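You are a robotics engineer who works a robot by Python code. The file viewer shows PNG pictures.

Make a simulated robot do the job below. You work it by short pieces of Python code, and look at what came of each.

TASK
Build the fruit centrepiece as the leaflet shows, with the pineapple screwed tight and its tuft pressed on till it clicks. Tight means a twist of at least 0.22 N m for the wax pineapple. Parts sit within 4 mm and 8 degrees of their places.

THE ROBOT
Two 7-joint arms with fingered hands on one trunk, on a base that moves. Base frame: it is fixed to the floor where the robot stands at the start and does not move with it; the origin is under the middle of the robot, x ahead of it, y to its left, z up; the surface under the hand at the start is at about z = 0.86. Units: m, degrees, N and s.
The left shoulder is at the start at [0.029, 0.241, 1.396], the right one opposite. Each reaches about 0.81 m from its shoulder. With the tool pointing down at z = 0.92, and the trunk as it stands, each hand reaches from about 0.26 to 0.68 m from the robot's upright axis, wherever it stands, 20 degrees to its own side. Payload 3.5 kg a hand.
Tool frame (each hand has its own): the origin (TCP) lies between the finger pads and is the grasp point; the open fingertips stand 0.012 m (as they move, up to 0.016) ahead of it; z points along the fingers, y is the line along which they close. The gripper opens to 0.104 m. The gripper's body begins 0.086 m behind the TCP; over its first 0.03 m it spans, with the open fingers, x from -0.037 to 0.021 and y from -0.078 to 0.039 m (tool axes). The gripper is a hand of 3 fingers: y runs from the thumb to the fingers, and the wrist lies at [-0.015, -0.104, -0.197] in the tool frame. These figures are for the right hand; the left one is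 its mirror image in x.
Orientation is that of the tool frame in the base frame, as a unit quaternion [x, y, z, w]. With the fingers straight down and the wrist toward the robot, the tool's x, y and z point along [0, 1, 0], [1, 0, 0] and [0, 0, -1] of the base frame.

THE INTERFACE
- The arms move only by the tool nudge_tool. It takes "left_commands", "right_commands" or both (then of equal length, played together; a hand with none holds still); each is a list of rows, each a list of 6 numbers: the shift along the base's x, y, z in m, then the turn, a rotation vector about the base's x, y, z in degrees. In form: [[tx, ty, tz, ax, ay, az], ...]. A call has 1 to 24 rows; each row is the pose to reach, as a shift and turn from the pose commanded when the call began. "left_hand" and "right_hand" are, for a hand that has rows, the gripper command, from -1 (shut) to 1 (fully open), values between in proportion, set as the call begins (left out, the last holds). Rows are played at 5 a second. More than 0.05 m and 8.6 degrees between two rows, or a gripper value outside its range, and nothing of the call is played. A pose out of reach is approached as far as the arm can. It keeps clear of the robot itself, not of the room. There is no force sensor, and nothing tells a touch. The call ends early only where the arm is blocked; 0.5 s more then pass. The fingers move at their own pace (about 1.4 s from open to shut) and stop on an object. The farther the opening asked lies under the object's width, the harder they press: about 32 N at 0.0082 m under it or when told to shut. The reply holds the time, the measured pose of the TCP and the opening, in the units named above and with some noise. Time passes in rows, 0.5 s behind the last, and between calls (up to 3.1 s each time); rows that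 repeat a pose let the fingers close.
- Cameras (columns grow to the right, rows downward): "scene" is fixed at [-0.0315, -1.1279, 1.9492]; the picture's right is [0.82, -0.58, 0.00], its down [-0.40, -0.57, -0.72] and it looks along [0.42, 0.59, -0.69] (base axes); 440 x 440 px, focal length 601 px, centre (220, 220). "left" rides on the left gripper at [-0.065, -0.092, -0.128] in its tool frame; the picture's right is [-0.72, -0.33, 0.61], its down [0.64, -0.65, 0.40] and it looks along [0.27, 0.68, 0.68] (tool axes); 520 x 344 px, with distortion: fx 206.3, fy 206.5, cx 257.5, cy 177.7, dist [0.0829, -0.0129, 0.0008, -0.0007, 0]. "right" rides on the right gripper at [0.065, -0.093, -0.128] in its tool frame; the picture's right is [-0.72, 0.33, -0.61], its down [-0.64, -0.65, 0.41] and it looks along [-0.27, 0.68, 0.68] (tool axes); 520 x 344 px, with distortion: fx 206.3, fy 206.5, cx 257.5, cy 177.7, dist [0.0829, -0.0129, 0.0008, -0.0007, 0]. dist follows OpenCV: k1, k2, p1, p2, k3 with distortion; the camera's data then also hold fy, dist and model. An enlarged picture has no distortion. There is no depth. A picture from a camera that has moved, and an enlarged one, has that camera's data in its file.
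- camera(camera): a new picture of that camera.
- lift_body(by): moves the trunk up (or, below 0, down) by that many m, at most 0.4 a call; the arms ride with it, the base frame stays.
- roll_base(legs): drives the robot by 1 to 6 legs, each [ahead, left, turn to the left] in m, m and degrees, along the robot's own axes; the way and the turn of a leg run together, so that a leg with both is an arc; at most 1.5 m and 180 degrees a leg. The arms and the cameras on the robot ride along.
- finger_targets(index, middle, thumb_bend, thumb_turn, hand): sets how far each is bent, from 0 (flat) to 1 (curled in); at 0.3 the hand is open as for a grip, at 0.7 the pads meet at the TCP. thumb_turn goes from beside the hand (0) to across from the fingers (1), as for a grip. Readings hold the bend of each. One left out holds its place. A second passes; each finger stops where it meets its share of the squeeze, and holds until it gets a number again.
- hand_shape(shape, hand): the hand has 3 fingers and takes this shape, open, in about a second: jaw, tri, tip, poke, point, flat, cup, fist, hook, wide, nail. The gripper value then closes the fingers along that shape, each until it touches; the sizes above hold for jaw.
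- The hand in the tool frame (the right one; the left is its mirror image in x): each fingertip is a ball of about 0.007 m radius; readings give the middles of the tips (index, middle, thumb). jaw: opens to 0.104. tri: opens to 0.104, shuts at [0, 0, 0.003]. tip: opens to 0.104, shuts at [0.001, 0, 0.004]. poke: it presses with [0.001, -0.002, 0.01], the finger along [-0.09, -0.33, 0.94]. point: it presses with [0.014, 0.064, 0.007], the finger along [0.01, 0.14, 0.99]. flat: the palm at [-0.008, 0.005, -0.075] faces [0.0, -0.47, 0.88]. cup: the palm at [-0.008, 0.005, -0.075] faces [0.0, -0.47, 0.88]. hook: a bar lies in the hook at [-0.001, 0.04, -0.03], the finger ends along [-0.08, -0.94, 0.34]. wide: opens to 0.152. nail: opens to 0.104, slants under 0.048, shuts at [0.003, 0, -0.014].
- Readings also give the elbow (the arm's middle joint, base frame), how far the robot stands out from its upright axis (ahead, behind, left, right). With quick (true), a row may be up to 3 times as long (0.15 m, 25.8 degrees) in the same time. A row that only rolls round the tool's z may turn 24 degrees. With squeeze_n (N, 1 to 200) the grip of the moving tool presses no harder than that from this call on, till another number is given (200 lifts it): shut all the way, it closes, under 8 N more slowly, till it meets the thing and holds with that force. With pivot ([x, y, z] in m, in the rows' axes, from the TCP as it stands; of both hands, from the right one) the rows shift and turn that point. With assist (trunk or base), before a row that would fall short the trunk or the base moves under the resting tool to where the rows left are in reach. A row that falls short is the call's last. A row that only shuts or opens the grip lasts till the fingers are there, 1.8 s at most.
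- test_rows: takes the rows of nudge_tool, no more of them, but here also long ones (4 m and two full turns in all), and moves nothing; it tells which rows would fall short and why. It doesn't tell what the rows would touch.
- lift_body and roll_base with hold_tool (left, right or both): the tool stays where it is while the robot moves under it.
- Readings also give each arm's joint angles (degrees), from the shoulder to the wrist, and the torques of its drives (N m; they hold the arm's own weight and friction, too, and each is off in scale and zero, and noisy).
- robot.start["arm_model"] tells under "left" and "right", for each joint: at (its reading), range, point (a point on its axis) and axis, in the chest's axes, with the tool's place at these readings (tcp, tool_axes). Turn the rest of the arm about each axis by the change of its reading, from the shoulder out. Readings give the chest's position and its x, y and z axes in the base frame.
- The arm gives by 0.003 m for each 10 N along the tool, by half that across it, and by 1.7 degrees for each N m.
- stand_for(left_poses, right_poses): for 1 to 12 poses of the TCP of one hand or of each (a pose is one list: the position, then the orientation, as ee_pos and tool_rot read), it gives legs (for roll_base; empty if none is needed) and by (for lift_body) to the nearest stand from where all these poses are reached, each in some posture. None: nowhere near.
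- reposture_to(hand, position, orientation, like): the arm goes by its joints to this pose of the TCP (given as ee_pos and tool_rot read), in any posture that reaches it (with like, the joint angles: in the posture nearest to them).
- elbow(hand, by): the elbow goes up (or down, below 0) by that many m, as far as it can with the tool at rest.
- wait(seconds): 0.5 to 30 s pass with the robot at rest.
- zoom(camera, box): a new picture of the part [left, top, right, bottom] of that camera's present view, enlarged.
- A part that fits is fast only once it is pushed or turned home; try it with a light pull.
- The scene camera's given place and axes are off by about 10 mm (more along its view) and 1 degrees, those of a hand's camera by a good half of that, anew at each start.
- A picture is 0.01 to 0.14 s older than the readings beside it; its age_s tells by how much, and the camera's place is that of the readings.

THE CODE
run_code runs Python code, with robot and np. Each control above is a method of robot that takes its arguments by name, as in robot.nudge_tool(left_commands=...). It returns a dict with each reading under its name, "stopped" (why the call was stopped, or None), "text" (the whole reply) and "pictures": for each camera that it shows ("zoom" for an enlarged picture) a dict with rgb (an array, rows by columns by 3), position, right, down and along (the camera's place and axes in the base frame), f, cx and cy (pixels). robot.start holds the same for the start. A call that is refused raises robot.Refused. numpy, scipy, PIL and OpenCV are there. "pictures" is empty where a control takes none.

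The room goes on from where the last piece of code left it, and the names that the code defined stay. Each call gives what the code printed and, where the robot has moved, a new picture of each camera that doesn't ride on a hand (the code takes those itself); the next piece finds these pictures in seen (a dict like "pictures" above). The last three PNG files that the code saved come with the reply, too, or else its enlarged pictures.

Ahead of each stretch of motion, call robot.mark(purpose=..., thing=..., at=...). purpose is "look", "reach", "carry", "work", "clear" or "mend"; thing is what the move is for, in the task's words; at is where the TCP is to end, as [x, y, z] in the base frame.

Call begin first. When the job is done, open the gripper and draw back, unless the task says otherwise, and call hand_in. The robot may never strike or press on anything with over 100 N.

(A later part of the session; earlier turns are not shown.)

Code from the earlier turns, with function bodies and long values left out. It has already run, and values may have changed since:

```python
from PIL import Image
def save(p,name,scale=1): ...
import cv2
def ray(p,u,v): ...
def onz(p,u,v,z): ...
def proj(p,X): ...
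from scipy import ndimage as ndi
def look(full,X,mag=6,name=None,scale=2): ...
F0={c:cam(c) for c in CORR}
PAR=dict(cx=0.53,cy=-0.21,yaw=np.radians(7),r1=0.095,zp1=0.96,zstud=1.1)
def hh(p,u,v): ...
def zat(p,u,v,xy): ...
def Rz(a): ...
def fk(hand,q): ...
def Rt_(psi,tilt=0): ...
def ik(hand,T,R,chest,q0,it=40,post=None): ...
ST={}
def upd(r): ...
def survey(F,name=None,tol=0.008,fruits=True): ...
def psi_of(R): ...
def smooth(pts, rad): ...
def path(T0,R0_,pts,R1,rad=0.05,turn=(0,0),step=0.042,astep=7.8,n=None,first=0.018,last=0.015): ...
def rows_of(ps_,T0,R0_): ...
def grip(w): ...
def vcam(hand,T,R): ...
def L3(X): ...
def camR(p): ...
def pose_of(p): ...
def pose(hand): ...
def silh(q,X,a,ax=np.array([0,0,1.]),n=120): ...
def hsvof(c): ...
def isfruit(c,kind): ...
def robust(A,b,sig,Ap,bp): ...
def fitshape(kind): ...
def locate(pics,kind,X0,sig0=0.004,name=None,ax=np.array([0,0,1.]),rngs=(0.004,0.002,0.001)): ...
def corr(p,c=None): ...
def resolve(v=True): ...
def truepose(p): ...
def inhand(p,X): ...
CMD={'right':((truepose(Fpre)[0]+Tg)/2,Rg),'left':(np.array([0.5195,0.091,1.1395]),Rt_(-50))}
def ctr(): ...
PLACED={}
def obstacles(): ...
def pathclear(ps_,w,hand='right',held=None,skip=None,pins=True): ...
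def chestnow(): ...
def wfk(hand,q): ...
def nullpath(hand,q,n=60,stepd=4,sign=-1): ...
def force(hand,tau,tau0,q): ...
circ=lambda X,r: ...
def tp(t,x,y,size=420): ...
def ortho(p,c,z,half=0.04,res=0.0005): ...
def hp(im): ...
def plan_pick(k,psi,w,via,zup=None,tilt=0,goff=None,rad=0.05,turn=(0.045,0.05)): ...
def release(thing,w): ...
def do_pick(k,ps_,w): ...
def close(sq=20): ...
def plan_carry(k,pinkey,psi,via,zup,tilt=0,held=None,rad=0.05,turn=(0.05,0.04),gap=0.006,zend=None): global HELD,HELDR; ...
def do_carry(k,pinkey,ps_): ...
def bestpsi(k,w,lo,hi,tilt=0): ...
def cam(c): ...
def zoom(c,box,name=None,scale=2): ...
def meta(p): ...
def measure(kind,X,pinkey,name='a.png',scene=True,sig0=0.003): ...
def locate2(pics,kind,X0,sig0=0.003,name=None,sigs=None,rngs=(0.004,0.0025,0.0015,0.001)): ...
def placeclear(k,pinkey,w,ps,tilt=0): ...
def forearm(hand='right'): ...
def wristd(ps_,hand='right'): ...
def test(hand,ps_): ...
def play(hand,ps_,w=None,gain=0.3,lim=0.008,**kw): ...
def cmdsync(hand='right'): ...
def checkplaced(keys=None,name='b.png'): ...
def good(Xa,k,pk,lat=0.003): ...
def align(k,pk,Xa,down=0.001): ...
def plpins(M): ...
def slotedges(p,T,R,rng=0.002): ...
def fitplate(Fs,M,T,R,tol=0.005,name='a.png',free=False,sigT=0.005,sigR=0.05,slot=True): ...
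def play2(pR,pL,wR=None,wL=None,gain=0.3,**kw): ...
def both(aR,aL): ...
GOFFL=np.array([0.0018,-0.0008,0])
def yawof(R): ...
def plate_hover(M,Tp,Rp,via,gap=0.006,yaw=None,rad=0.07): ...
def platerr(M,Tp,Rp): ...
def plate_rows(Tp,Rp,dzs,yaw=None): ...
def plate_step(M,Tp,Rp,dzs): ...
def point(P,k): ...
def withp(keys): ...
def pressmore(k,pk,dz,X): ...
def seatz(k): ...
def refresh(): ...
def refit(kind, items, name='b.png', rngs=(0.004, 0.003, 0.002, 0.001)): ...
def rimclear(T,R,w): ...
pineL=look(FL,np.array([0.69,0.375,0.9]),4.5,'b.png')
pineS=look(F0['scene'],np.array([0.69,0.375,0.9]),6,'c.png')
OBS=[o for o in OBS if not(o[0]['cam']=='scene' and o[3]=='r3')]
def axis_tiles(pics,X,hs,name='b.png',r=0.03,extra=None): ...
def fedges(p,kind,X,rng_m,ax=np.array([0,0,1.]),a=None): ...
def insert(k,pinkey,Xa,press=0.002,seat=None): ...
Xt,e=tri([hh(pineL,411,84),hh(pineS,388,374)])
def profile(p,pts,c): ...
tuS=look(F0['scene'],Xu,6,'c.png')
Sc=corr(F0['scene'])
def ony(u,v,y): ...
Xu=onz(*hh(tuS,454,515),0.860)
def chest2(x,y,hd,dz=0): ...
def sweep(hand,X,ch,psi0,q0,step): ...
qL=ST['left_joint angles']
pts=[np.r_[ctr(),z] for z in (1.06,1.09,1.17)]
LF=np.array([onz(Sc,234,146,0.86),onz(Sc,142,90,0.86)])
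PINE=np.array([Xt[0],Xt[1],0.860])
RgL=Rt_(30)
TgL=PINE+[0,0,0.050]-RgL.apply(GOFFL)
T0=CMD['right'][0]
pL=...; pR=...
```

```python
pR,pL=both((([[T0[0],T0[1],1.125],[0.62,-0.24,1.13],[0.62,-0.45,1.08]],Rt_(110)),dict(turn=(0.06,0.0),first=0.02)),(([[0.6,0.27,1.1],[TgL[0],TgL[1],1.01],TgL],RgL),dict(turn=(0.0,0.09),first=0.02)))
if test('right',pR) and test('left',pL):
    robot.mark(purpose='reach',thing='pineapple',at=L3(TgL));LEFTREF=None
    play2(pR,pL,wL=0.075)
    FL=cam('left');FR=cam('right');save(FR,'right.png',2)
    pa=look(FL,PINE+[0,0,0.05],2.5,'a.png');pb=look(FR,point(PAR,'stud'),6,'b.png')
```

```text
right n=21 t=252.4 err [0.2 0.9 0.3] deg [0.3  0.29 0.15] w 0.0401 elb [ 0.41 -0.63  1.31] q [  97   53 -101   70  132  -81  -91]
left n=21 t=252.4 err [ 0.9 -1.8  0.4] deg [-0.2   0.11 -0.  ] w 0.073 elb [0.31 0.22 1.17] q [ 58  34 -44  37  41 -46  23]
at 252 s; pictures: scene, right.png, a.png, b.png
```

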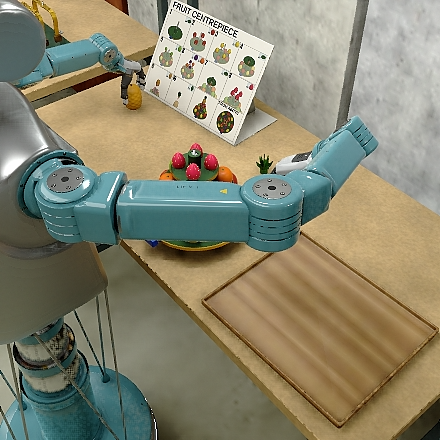

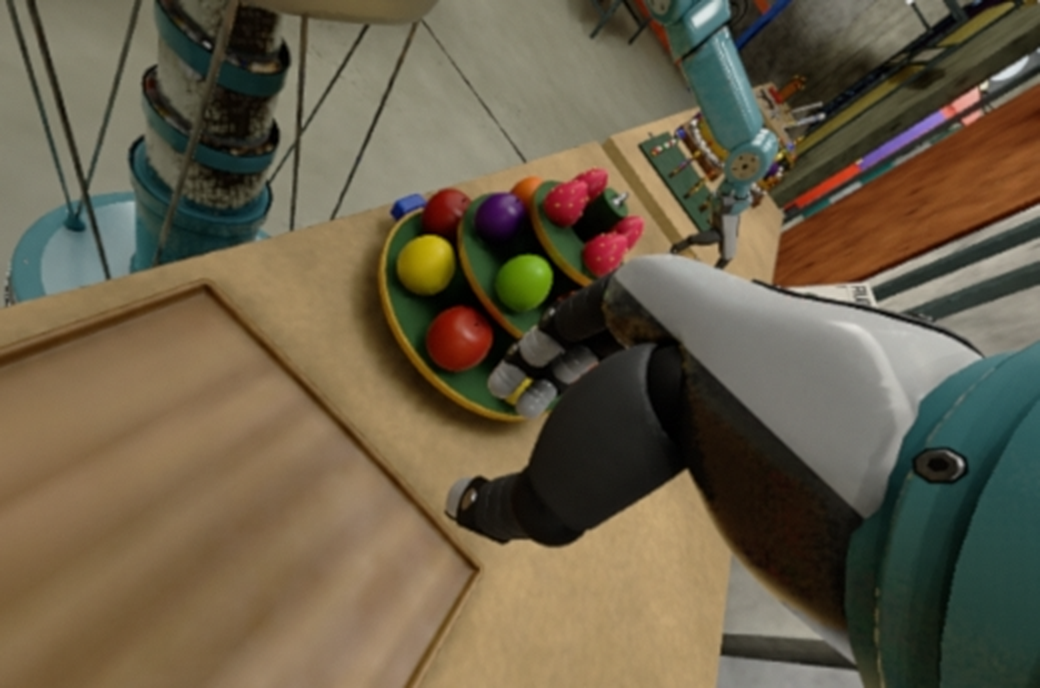

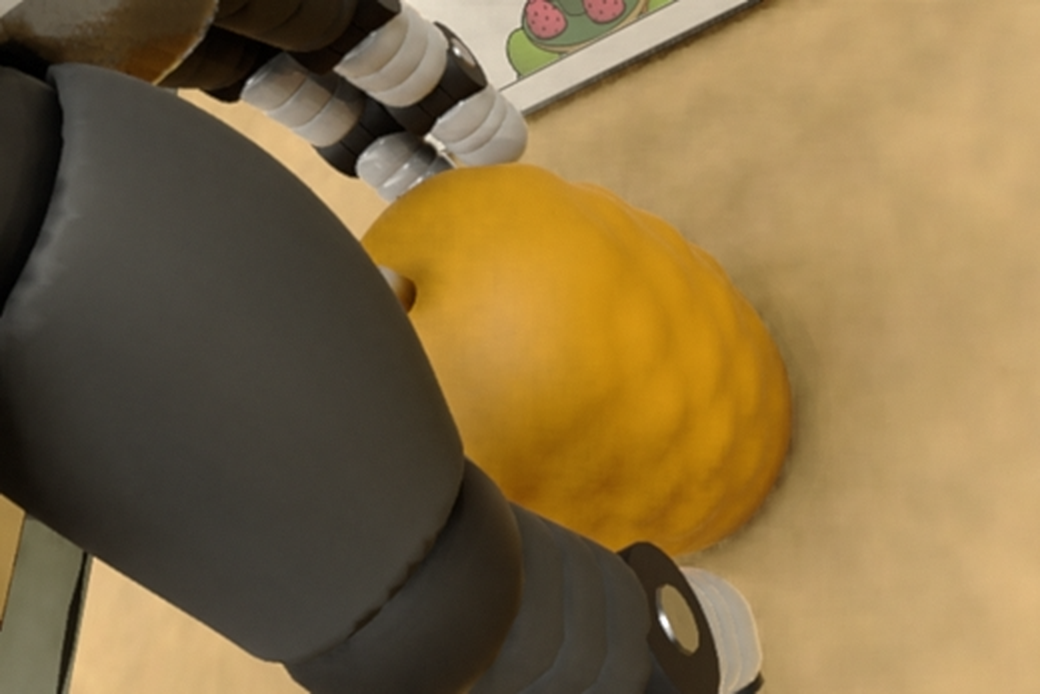

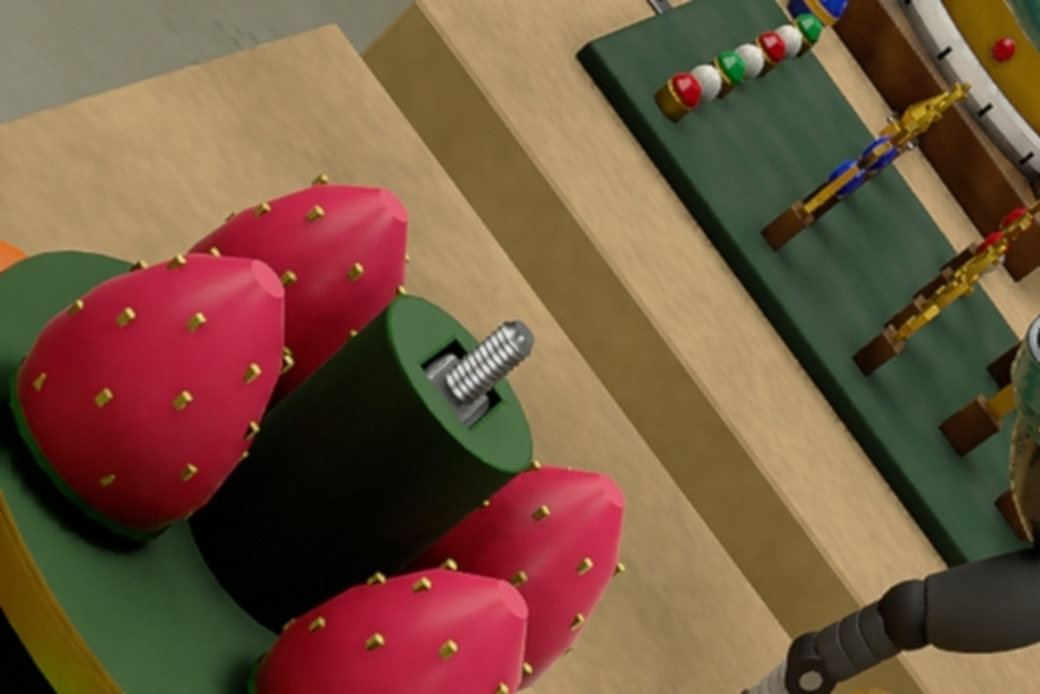

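```python
RIGHTREF={k:FR[k] for k in('position','right','down','along')}
_cam2=cam;_zoom2=zoom
def cam(c):
    p=_cam2(c)
    if c=='right' and RIGHTREF: p.update(RIGHTREF)
    return p
def zoom(c,box,name=None,scale=2):
    p=_zoom2(c,box,name,scale)
    if c=='right' and RIGHTREF: p.update(RIGHTREF)
    return p
print(proj(corr(pb),point(PAR,'stud'))*2)
OBS.append((meta(pb),522/2-.25,335/2-.25,'stud',0.3));resolve(False);print(proj(corr(pb),point(PAR,'stud'))*2,point(PAR,'stud'))
def side(p,X,half=0.045,z0=-0.05,z1=0.06,res=0.0002):
    q=corr(p);d=X[:2]-q['position'][:2];d/=np.linalg.norm(d);e=np.array([d[1],-d[0],0]);a=np.arange(-half,half+res/2,res);zz=np.arange(z1,z0-res/2,-res);A,Z=np.meshgrid(a,zz)
    P=X+A.reshape(-1,1)*e+Z.reshape(-1,1)*np.array([0,0,1.]);uv=proj(q,P).astype(np.float32)
    return cv2.remap(p['rgb'],uv[:,0].reshape(A.shape),uv[:,1].reshape(A.shape),cv2.INTER_CUBIC),a,zz,e
def gridded(s,step=0.01):
    im,a,zz,e=s;im=im.copy()
    for x in np.arange(-0.1,0.1,step):
        j=np.abs(a-x).argmin()
        if abs(a[j]-x)<1e-4: im[::(2 if abs(x)<1e-6 else 6),j]=[0,255,255]
    for z in np.arange(-0.2,0.2,step):
        i=np.abs(zz-z).argmin()
        if abs(zz[i]-z)<1e-4: im[i,::(2 if abs(z)<1e-6 else 6)]=[0,255,255]
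    return im
play('left',[CMD['left']],w=0,squeeze_n=22,gain=0.1);print(ST['left_fingertips'])
X=PINE+[0,0,0.04];Image.fromarray(np.hstack([gridded(side(p_,X)) for p_ in (pineS,look(F0['scene'],X,6),pineL)])).save('a.png')
T0,R0c=CMD['left'];HP=R0c.inv().apply(PINE-T0);print(HP)
Rg=Rt_(50);Tg=point(PAR,'stud')+[0,0,0.007]-Rg.apply(HP)
ps_=path(T0,R0c,[[T0[0],T0[1],0.99],[0.6,0.1,1.16],[Tg[0],Tg[1],Tg[2]+0.025],Tg],Rg,rad=0.07,turn=(0.1,0.03),first=0.015,last=0.012);print(len(ps_),test('left',ps_),wristd(ps_,'left').round(3))
la=ps_[::3]+[ps_[-1]]+[(Tg-[0,0,0.012],Rt_(a)) for a in range(50,-171,-20)];print(robot.test_rows(left_commands=rows_of(la,*CMD['left']))['text'])
```

```text
[[521.61718582 344.10588254]]
[[521.49956183 334.54500683]] [ 0.54421003 -0.20226645  1.0948355 ]
left n=1 t=253.9 err [ 0.6 -1.8 -0.2] deg [-0.14  0.08 -0.  ] w 0.0474 elb [0.31 0.21 1.17] q [ 58  34 -44  37  41 -46  23] 
[[-0.0056, 0.0289, 0.0036], [0.0114, 0.0308, 0.0038], [0.0001, -0.0324, 0.0029]]
[ 0.00262044 -0.00065294  0.05009695]
19 True [0.565 0.556 0.538 0.513 0.487 0.464 0.445 0.428 0.416 0.407 0.403 0.403
 0.408 0.417 0.431 0.449 0.467 0.477 0.477]
left hand would fall short: row 20 (row 20: joint 2, 6 at its end (1 is at the shoulder); short by 0.002 m and 97.0 degrees; no clear posture reaches the last pose from here; it does with the base 0.1 m ahead and 0.0 to the left; it does with the tool turned by [5.0, -30.0, 0.0] degrees about the base axes; with assist the robot looks for a place from which the rows are in reach)
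left fingertips at the last pose, as now bent (base frame): [[0.517, -0.203, 1.135], [0.519, -0.22, 1.135], [0.579, -0.198, 1.136]]
at 254 s; pictures: scene, a.png
```

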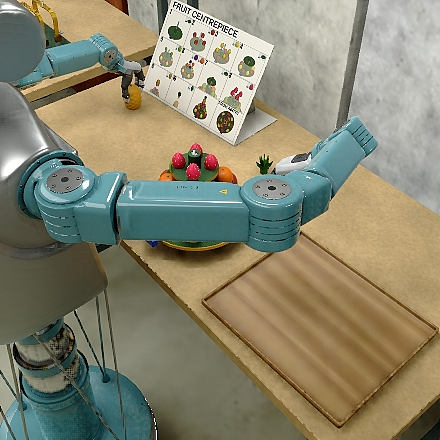

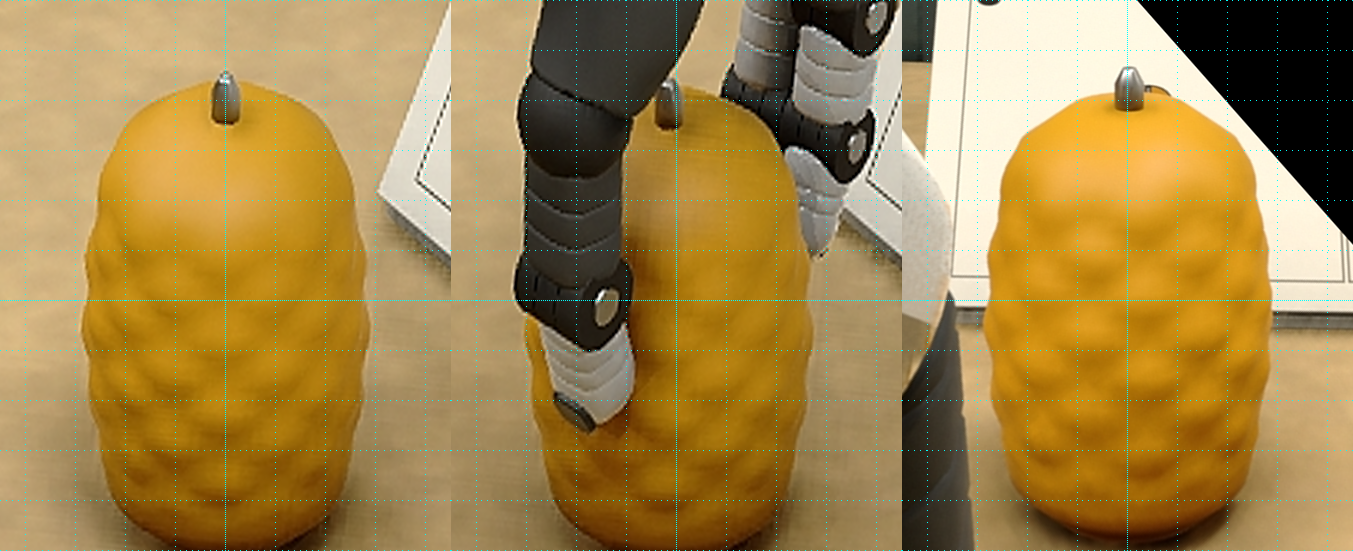

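```python
robot.mark(purpose='carry',thing='pineapple',at=L3(Tg-[0,0,0.01]))
play('left',ps_);print(ST['left_fingertips'])
def sideviews(X,name='a.png',half=0.04,z0=-0.03,z1=0.09,res=0.0002):
    FR=cam('right');c=X+[0,0,(z0+z1)/2];ps2=[look(F0['scene'],c,6),look(FR,c,3.2)];S2=[side(p_,X,half,z0,z1,res) for p_ in ps2]
    Image.fromarray(np.hstack([gridded(s) for s in S2])).save(name);return S2
S2=sideviews(point(PAR,'stud'));FL=cam('left');save(FL,'left.png',2)
```

```text
left n=19 t=258.2 err [-0.8 -0.7 -0.5] deg [ 0.07 -0.15  0.12] w 0.0424 elb [ 0.4  -0.    1.37] q [ 107  -10  -96   82   76 -109  129] 
[[-0.0065, 0.0285, 0.0038], [0.011, 0.0291, 0.0042], [0.0, -0.0311, 0.0032]]
at 258 s; pictures: scene, a.png, left.png
```

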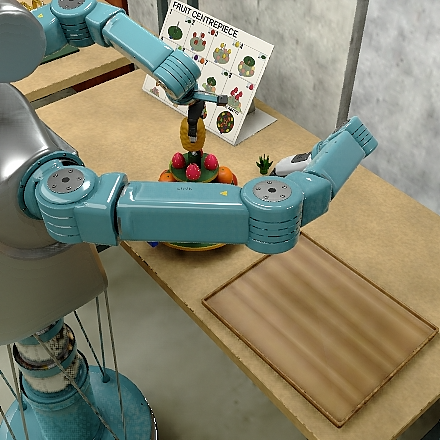

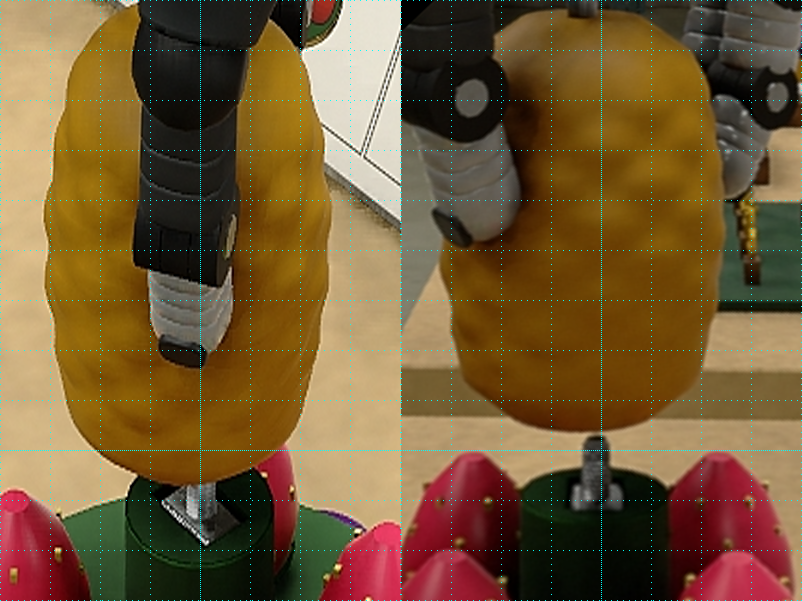

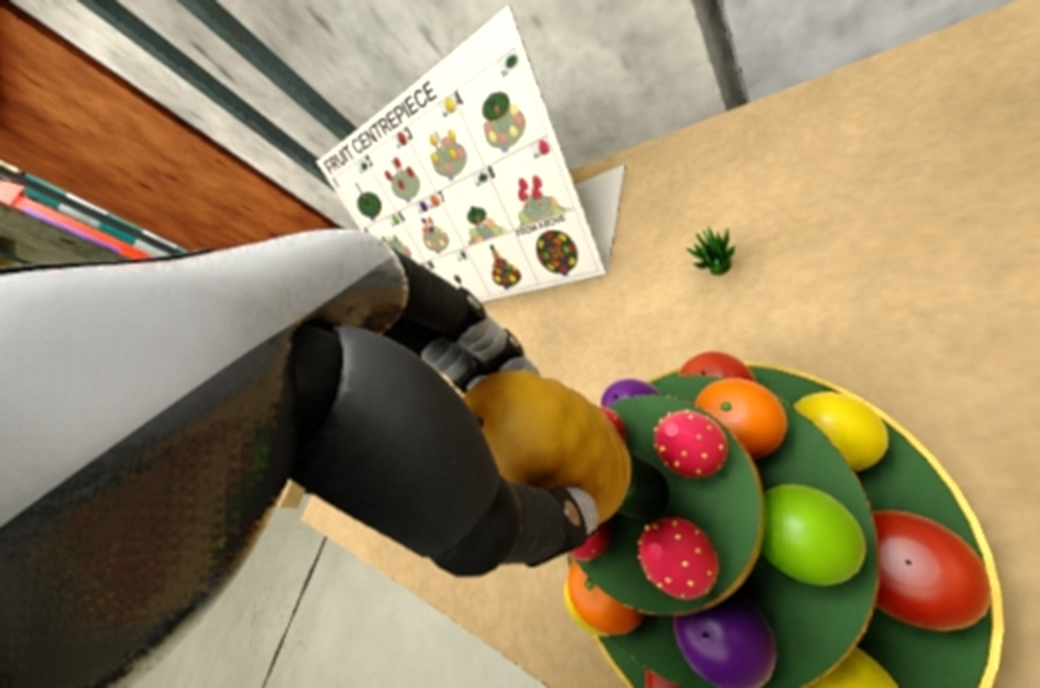

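```python
T,R=CMD['left'];tauA=ST['left_joint torques']
play('left',[(T+[0.0029,-0.0005,-0.001],R),(T+[0.0029,-0.0005,-0.004],R)],gain=0);tauB=ST['left_joint torques']
S2=sideviews(point(PAR,'stud'),half=0.035,z0=-0.025,z1=0.06,res=0.000125)
```

```text
left n=2 t=259.0 err [-0.3 -0.2  0.6] deg [-0.06 -0.06  0.09] w 0.0424 elb [ 0.4  -0.    1.37] q [ 107  -10  -96   81   76 -108  128]
at 259 s; pictures: scene, a.png
```

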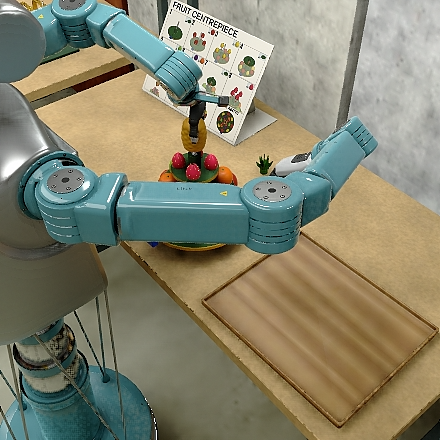

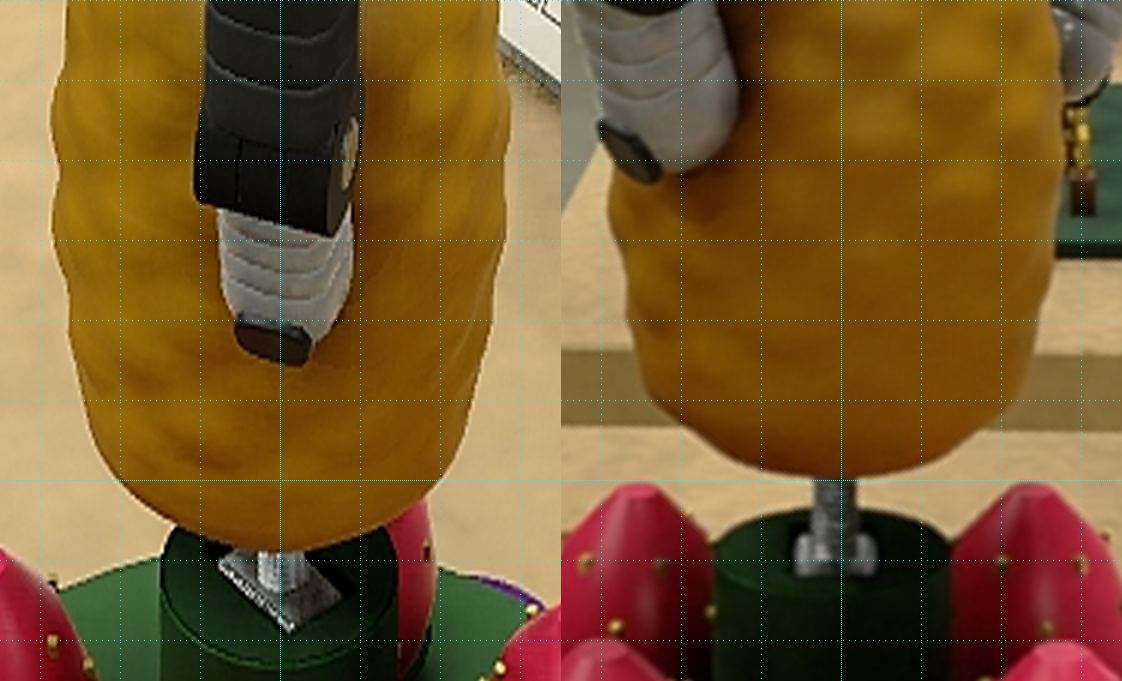

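```python
def wrench(hand,tau0,tau=None,q=None):
    tau=ST[hand+'_joint torques'] if tau is None else tau;q=ST[hand+'_joint angles'] if q is None else q
    cp,cR=chestnow();p,Rm,P,ax=fk(hand,q);J=np.vstack([(np.cross(ax,p-P)@cR.T).T,(ax@cR.T).T]);d=np.array(tau0)-np.array(tau);w=np.array([1,1,1,1,3,3,6.])
    return np.linalg.lstsq(J.T*w[:,None],d*w,rcond=None)[0].round(2)
def pine_z(S2):
    im,a,zz,e=S2[1];H,Sx,V=hsvof(im.reshape(-1,3).astype(float));m=((H>15)&(H<50)&(Sx>0.8)).reshape(im.shape[:2]);m=ndi.binary_opening(m,iterations=2)
    lab,n=ndi.label(m);m=lab==np.argmax(np.bincount(lab.ravel())[1:])+1
    cols=np.abs(a+0.0008)<0.009;zb=np.median([zz[np.nonzero(m[:,j])[0].max()] for j in np.nonzero(cols)[0] if m[:,j].any()]);return zb*1000
print('silhouette bottom',pine_z(S2))
T,R=CMD['left']
play('left',[(T+[0.0002,-0.0002,-z],R) for z in (0.002,0.004,0.006)],gain=0);print(wrench('left',tauB),force('left',ST['left_joint torques'],tauB,ST['left_joint angles']))
S2=sideviews(point(PAR,'stud'),half=0.035,z0=-0.025,z1=0.06,res=0.000125);print('silhouette bottom',pine_z(S2))
```

```text
silhouette bottom 0.8749999999999453
left n=3 t=259.9 err [ 1.1  0.4 -1. ] deg [-0.13  0.08  0.09] w 0.0424 elb [ 0.4  -0.    1.36] q [ 106  -10  -96   81   75 -108  128] 
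[ 1.4  -1.34 -0.69  0.28  0.28  0.22] [ 0.5 -0.2 -1. ]
silhouette bottom -7.562500000000062
at 260 s; pictures: scene, a.png
```

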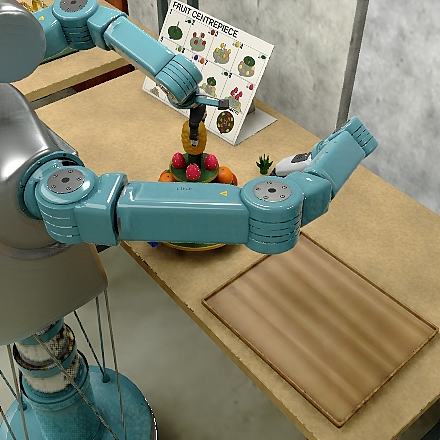

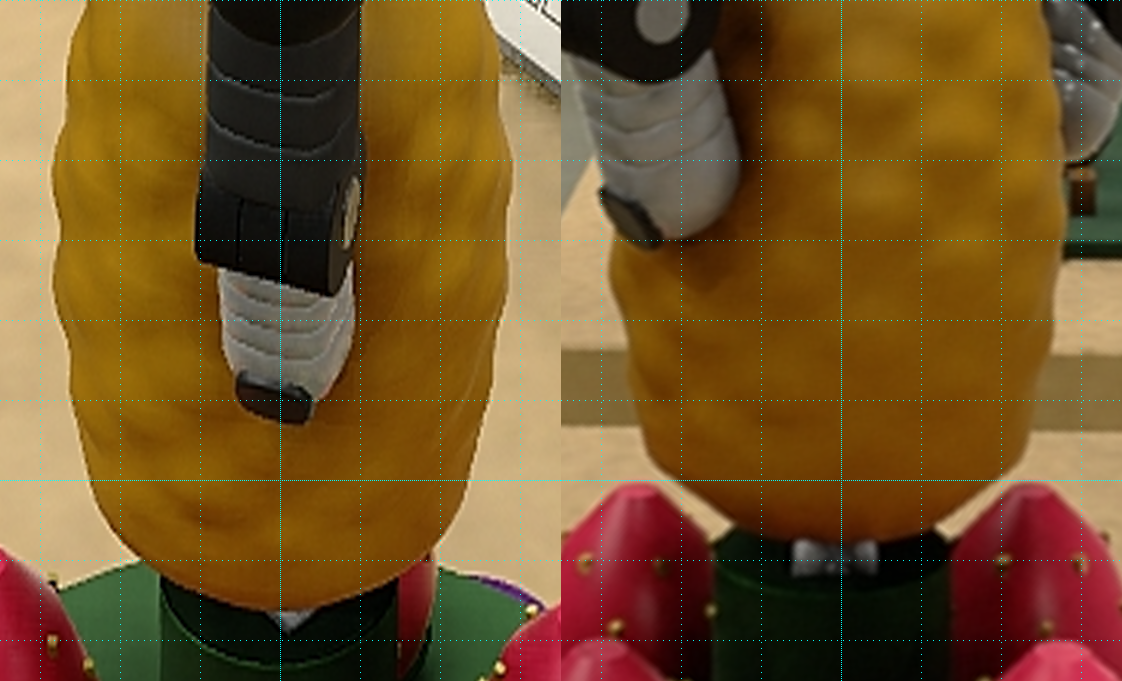

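```python
def status(tau0):
    print('  wrench',wrench('left',tau0),'F',force('left',ST['left_joint torques'],tau0,ST['left_joint angles']),'tau',ST['left_joint torques'],ST['left_fingertips'])
    S2=sideviews(point(PAR,'stud'),half=0.035,z0=-0.025,z1=0.06,res=0.000125);print('  silhouette bottom %.2f'%pine_z(S2));return S2
T,R=CMD['left'];tauC=ST['left_joint torques']
play('left',[(T+[0,0,-z],R) for z in (0.0015,0.003)],gain=0);S2=status(tauC)
```

```text
left n=2 t=260.6 err [ 0.4  0.4 -1.6] deg [-0.17 -0.02  0.09] w 0.0424 elb [ 0.4  -0.01  1.36] q [ 106  -10  -97   81   75 -108  129] 
  wrench [-0.72  0.45  1.21 -0.    0.03  0.03] F [-0.7  0.6  1.2] tau [14.22, 1.78, 6.4, -1.41, -0.67, -0.1, 0.28] [[-0.0065, 0.0285, 0.0038], [0.011, 0.0291, 0.0042], [0.0, -0.0311, 0.0032]]
  silhouette bottom -10.00
at 261 s; pictures: scene, a.png
```

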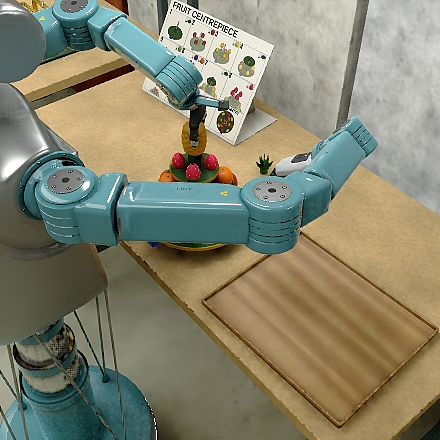

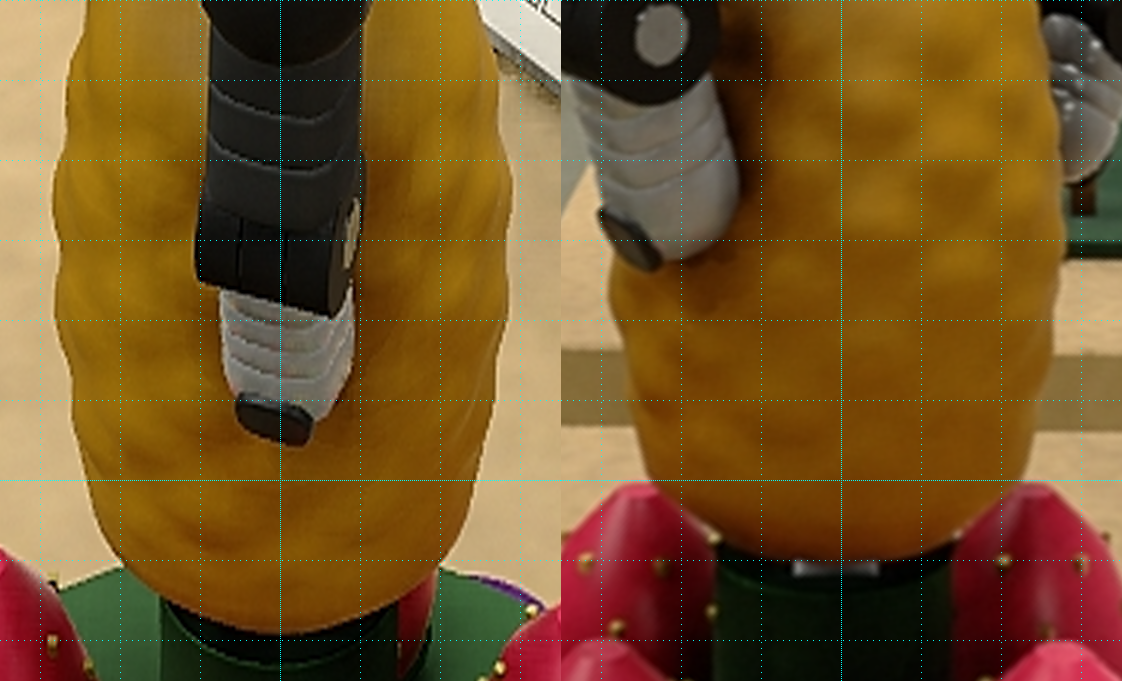

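```python
T,R=CMD['left']
play('left',[(T+[0,0,-z],R) for z in (0.0015,0.003)],gain=0);S2=status(tauC)
```

```text
left n=2 t=261.0 err [0.4 0.5 1.2] deg [-0.17 -0.02  0.09] w 0.0424 elb [ 0.4  -0.    1.36] q [ 106  -10  -97   81   75 -108  129] 
  wrench [-1.82  2.1   6.65 -0.54 -0.07 -0.24] F [-1.   0.6  6.7] tau [12.1, 1.2, 5.04, -1.29, -0.35, -0.01, 0.25] [[-0.0065, 0.0285, 0.0038], [0.011, 0.0291, 0.0042], [0.0, -0.0311, 0.0032]]
  silhouette bottom -10.13
at 261 s; pictures: scene, a.png
```

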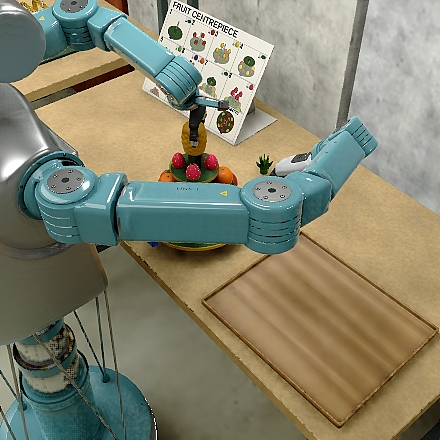

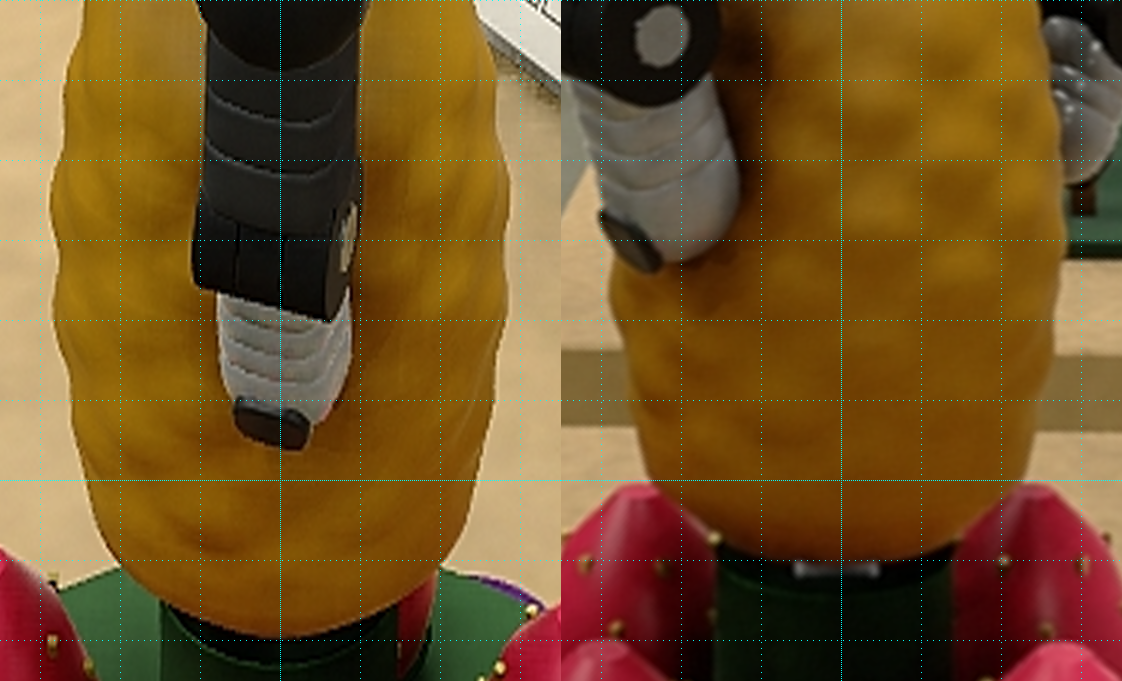

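```python
def turn_rows(deg,dz=0,step=8.3,C=None):
    T,R=CMD['left'];C=ctr() if C is None else C;C3=np.r_[C,T[2]];n=int(np.ceil(abs(deg)/step))
    return [(C3+Rz(deg*f).apply(T-C3)+[0,0,dz*f],Rz(deg*f)*R) for f in np.linspace(0,1,n+1)[1:]]
def standcheck():
    FR=cam('right');out=[]
    for pk in ('p1','p2','q2','q3'):
        k,X=PLACED[pk];res=locate2([look(FR,X,5)],k[0],X,[0.003,0.003,0.0003],sigs=[0.0001],rngs=(0.004,0.002,0.001));out.append((pk,((res[0]-X)[:2]*1000).round(1).tolist()))
    print('  stand',out)
print(CMD['left'][0][:2]-ctr());standcheck()
robot.mark(purpose='work',thing='pineapple',at=L3(CMD['left'][0]))
ps_=turn_rows(-90,dz=0.0)
if test('left',ps_):
    play('left',ps_,gain=0,squeeze_n=10);S2=status(tauC);standcheck()
```

```text
[ 0.00527594 -0.00210901]
  stand [('p1', [-0.6, 2.1]), ('p2', [0.2, 1.0]), ('q2', [-2.3, 5.6]), ('q3', [0.2, 3.0])]
left n=11 t=263.6 err [-0.4  0.8  1.1] deg [ 0.13 -0.44  0.02] w 0.0442 elb [0.39 0.14 1.34] q [101  18 -92 105  70 -60  46] 
  wrench [-2.84  3.83  2.71 -0.02 -0.82  0.61] F [-0.9  4.5  3.7] tau [12.82, 0.28, 6.36, -1.12, -0.09, 0.34, 0.16] [[-0.0047, 0.0282, 0.0039], [0.011, 0.0304, 0.0044], [0.001, -0.0321, 0.0032]]
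  silhouette bottom -10.50
  stand [('p1', [-0.5, 2.0]), ('p2', [0.3, 0.9]), ('q2', [-1.9, 5.9]), ('q3', [0.3, 3.0])]
at 264 s; pictures: scene, a.png
```

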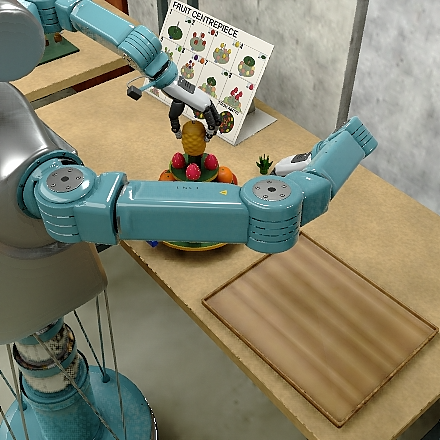

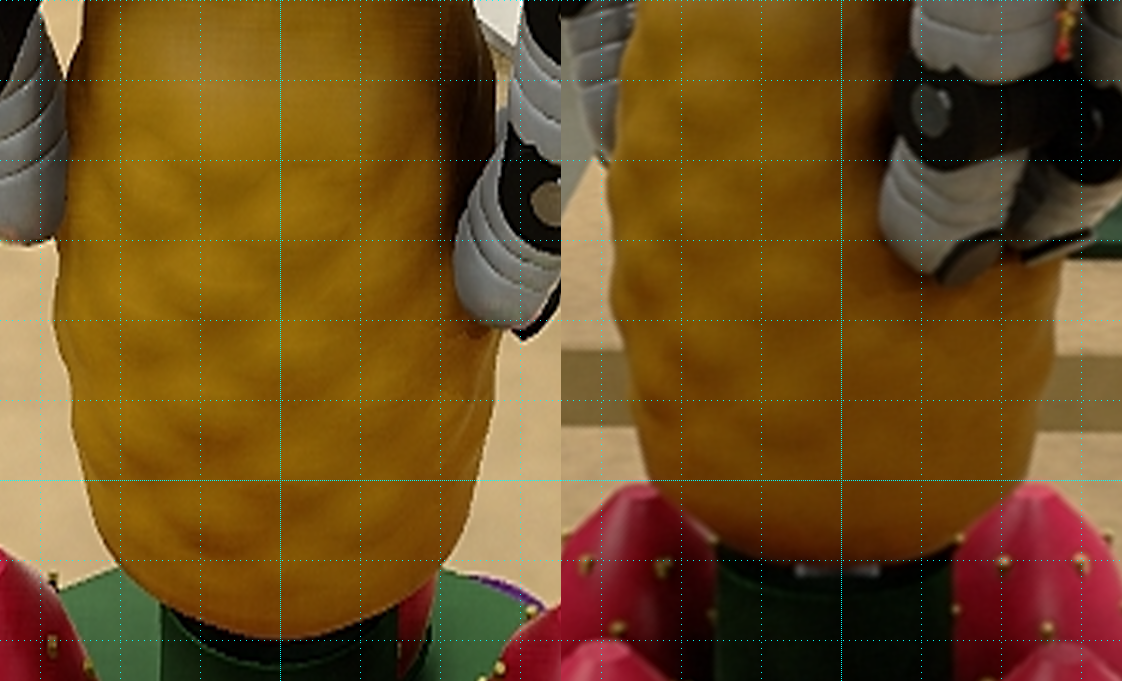

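```python
def pine_z2(S2):
    out=[]
    for im,a,zz,e in S2:
        g=cv2.GaussianBlur(im[...,0].astype(np.float32)-im[...,2],(0,0),1.5);zs=[]
        for j in np.nonzero((np.abs(a)<0.0095)&(np.abs(a)>0.0055))[0]:
            col=g[:,j];sel=np.nonzero((zz<0.0)&(zz>-0.0248))[0];d=-np.gradient(col)[sel];i=d.argmax();w=np.clip(d[max(0,i-6):i+7]-0.4*d[i],0,None);zs.append((zz[sel][max(0,i-6):i+7]*w).sum()/w.sum())
        zs=np.array(zs);n=len(zs)//2;out.append(round((np.median(zs[:n])+np.median(zs[n:]))*500,2))
    return out
TOT=[90];HIST=[(90,pine_z2(S2))];print(HIST)
def inhandview():
    FL=cam('left');return zoom('left',[215,160,345,280])
IV0=inhandview()
def status(tau0,name='a.png'):
    print('  wrench',wrench('left',tau0),'F',force('left',ST['left_joint torques'],tau0,ST['left_joint angles']),'tau',ST['left_joint torques'],ST['left_fingertips'])
    S2=sideviews(point(PAR,'stud'),name=name,half=0.035,z0=-0.025,z1=0.09,res=0.000125);HIST.append((sum(TOT),pine_z2(S2)));print('  height',HIST[-1]);return S2
ps_=turn_rows(-105,dz=-0.0004)
if test('left',ps_):
    play('left',ps_,gain=0);TOT.append(105);S2=status(tauC);standcheck()
    IV1=inhandview();Image.fromarray(np.hstack([IV0['rgb'],IV1['rgb']])).save('b.png')
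```

```text
[(90, [np.float64(-18.51), np.float64(-10.31)])]
left n=13 t=266.7 err [1.4 0.1 1.3] deg [-0.3  -0.15  0.19] w 0.0442 elb [0.41 0.02 1.31] q [  96   -6  -86   44  126 -101  -98] 
  wrench [ 3.98  6.35  1.15 -0.43  0.19  0.2 ] F [4.5 4.2 1.8] tau [14.78, -1.91, 4.17, 0.43, 0.58, 0.09, 0.21] [[-0.0047, 0.0282, 0.0039], [0.0115, 0.0288, 0.0043], [0.0003, -0.0318, 0.0029]]
  height (195, [np.float64(-18.73), np.float64(-10.09)])
  stand [('p1', [-0.8, 2.4]), ('p2', [0.4, 1.2]), ('q2', [-2.0, 6.7]), ('q3', [0.2, 3.1])]
at 267 s; pictures: scene, a.png, b.png
```

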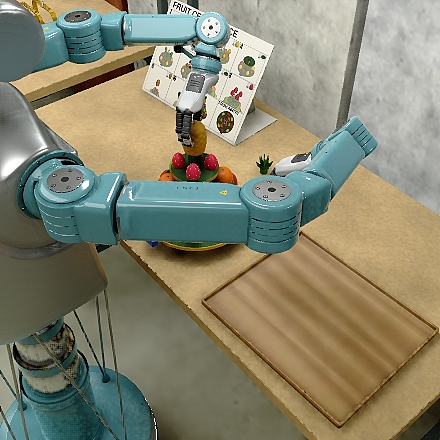

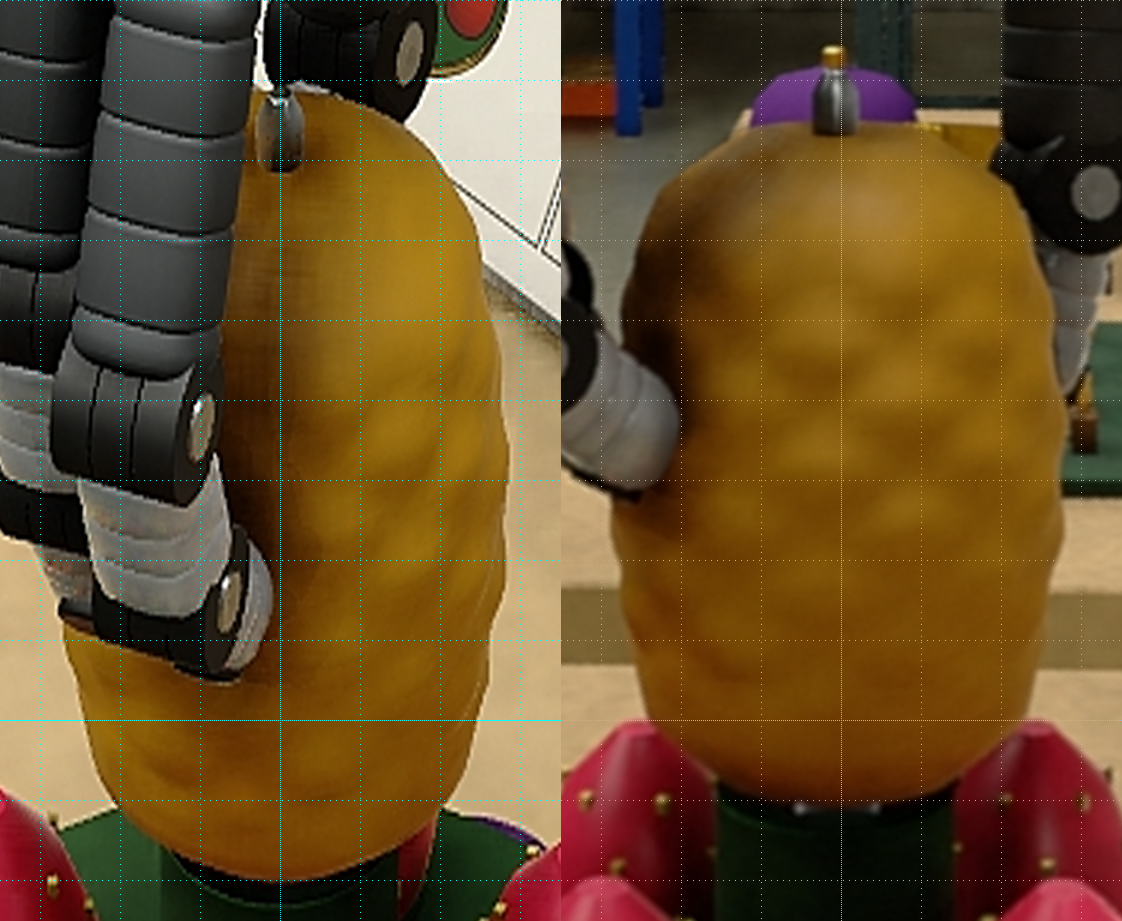

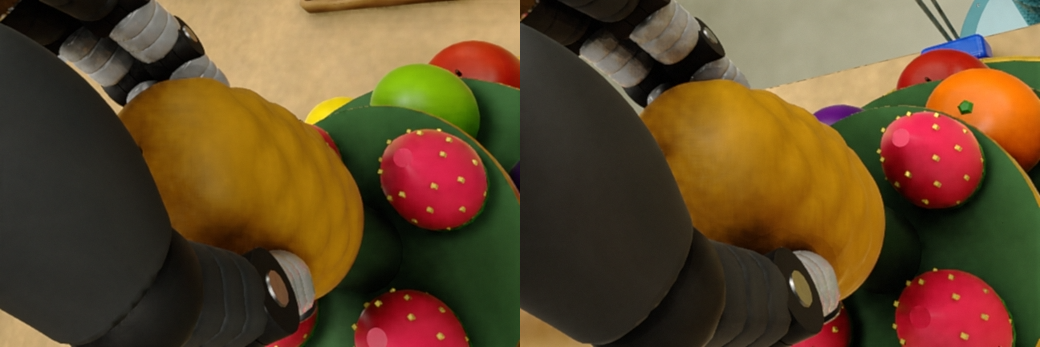

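```python
ZG=CMD['left'][0][2]+0.0012
def roll(T,a0,a1,step):
    n=int(np.ceil(abs(a1-a0)/step));w=np.r_[0.6,np.ones(max(n-1,0)),0.6] if n>2 else np.ones(n);f=np.cumsum(w)/w.sum()
    return [(T,Rt_(a0+(a1-a0)*x)) for x in f]
def back(a1=55):
    T,R=CMD['left'];Tc=np.r_[ctr()-[0.0005,0.0004],ZG];a0=psi_of(R)
    ps_=[(T,R)]+([(Tc,Rt_(a0))] if np.linalg.norm(Tc-T)>0.0005 else [])+roll(Tc if np.linalg.norm(Tc-T)>0.0005 else T,a0,a1,22)
    play('left',ps_,w=0.076,gain=0)
def stroke(a1=-150,sq=10,step=16):
    T,R=CMD['left'];a0=psi_of(R);play('left',[(T,R)]+roll(T,a0,a1,step),w=0,squeeze_n=sq,gain=0);TOT.append(round(a0-a1))
def tipz(S2):
    return S2[0][0]
REF=S2
back(55);S2=status(tauC,'b.png')
stroke(-145);S2=status(tauC);standcheck()
```

```text
left n=13 t=270.9 err [ 0.1  0.5 -0.9] deg [-0.01  0.36  0.34] w 0.0784 elb [ 0.4  -0.01  1.37] q [ 108  -11 -100   80   80 -107  134] 
  wrench [-1.45  2.5   1.34 -0.63 -0.31 -0.3 ] F [0.  0.2 1.4] tau [14.34, 1.26, 5.86, -1.49, -0.45, -0.32, 0.21] [[-0.0066, 0.0453, 0.0037], [0.0108, 0.0455, 0.0041], [-0.0004, -0.0467, 0.0031]]
  height (195, [np.float64(-18.73), np.float64(-10.37)])
left n=15 t=276.1 err [ 2.8 -0.  -2. ] deg [-0.57 -0.09 -0.03] w 0.0455 elb [0.41 0.01 1.31] q [  95   -8  -84   40  124 -102  -99] 
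  wrench [ 0.37  9.12 -5.3  -0.85 -0.67  0.65] F [ 5.2  5.4 -4.3] tau [17.0, -2.7, 5.77, 0.53, 1.41, -0.13, 0.24] [[-0.0057, 0.0317, 0.0039], [0.0111, 0.03, 0.0042], [-0.0017, -0.0311, 0.0034]]
  height (395, [np.float64(-19.26), np.float64(-10.97)])
  stand [('p1', [-1.0, 1.7]), ('p2', [-0.3, 0.9]), ('q2', [-2.5, 6.1]), ('q3', [-0.5, 2.7])]
at 276 s; pictures: scene, b.png, a.png
```

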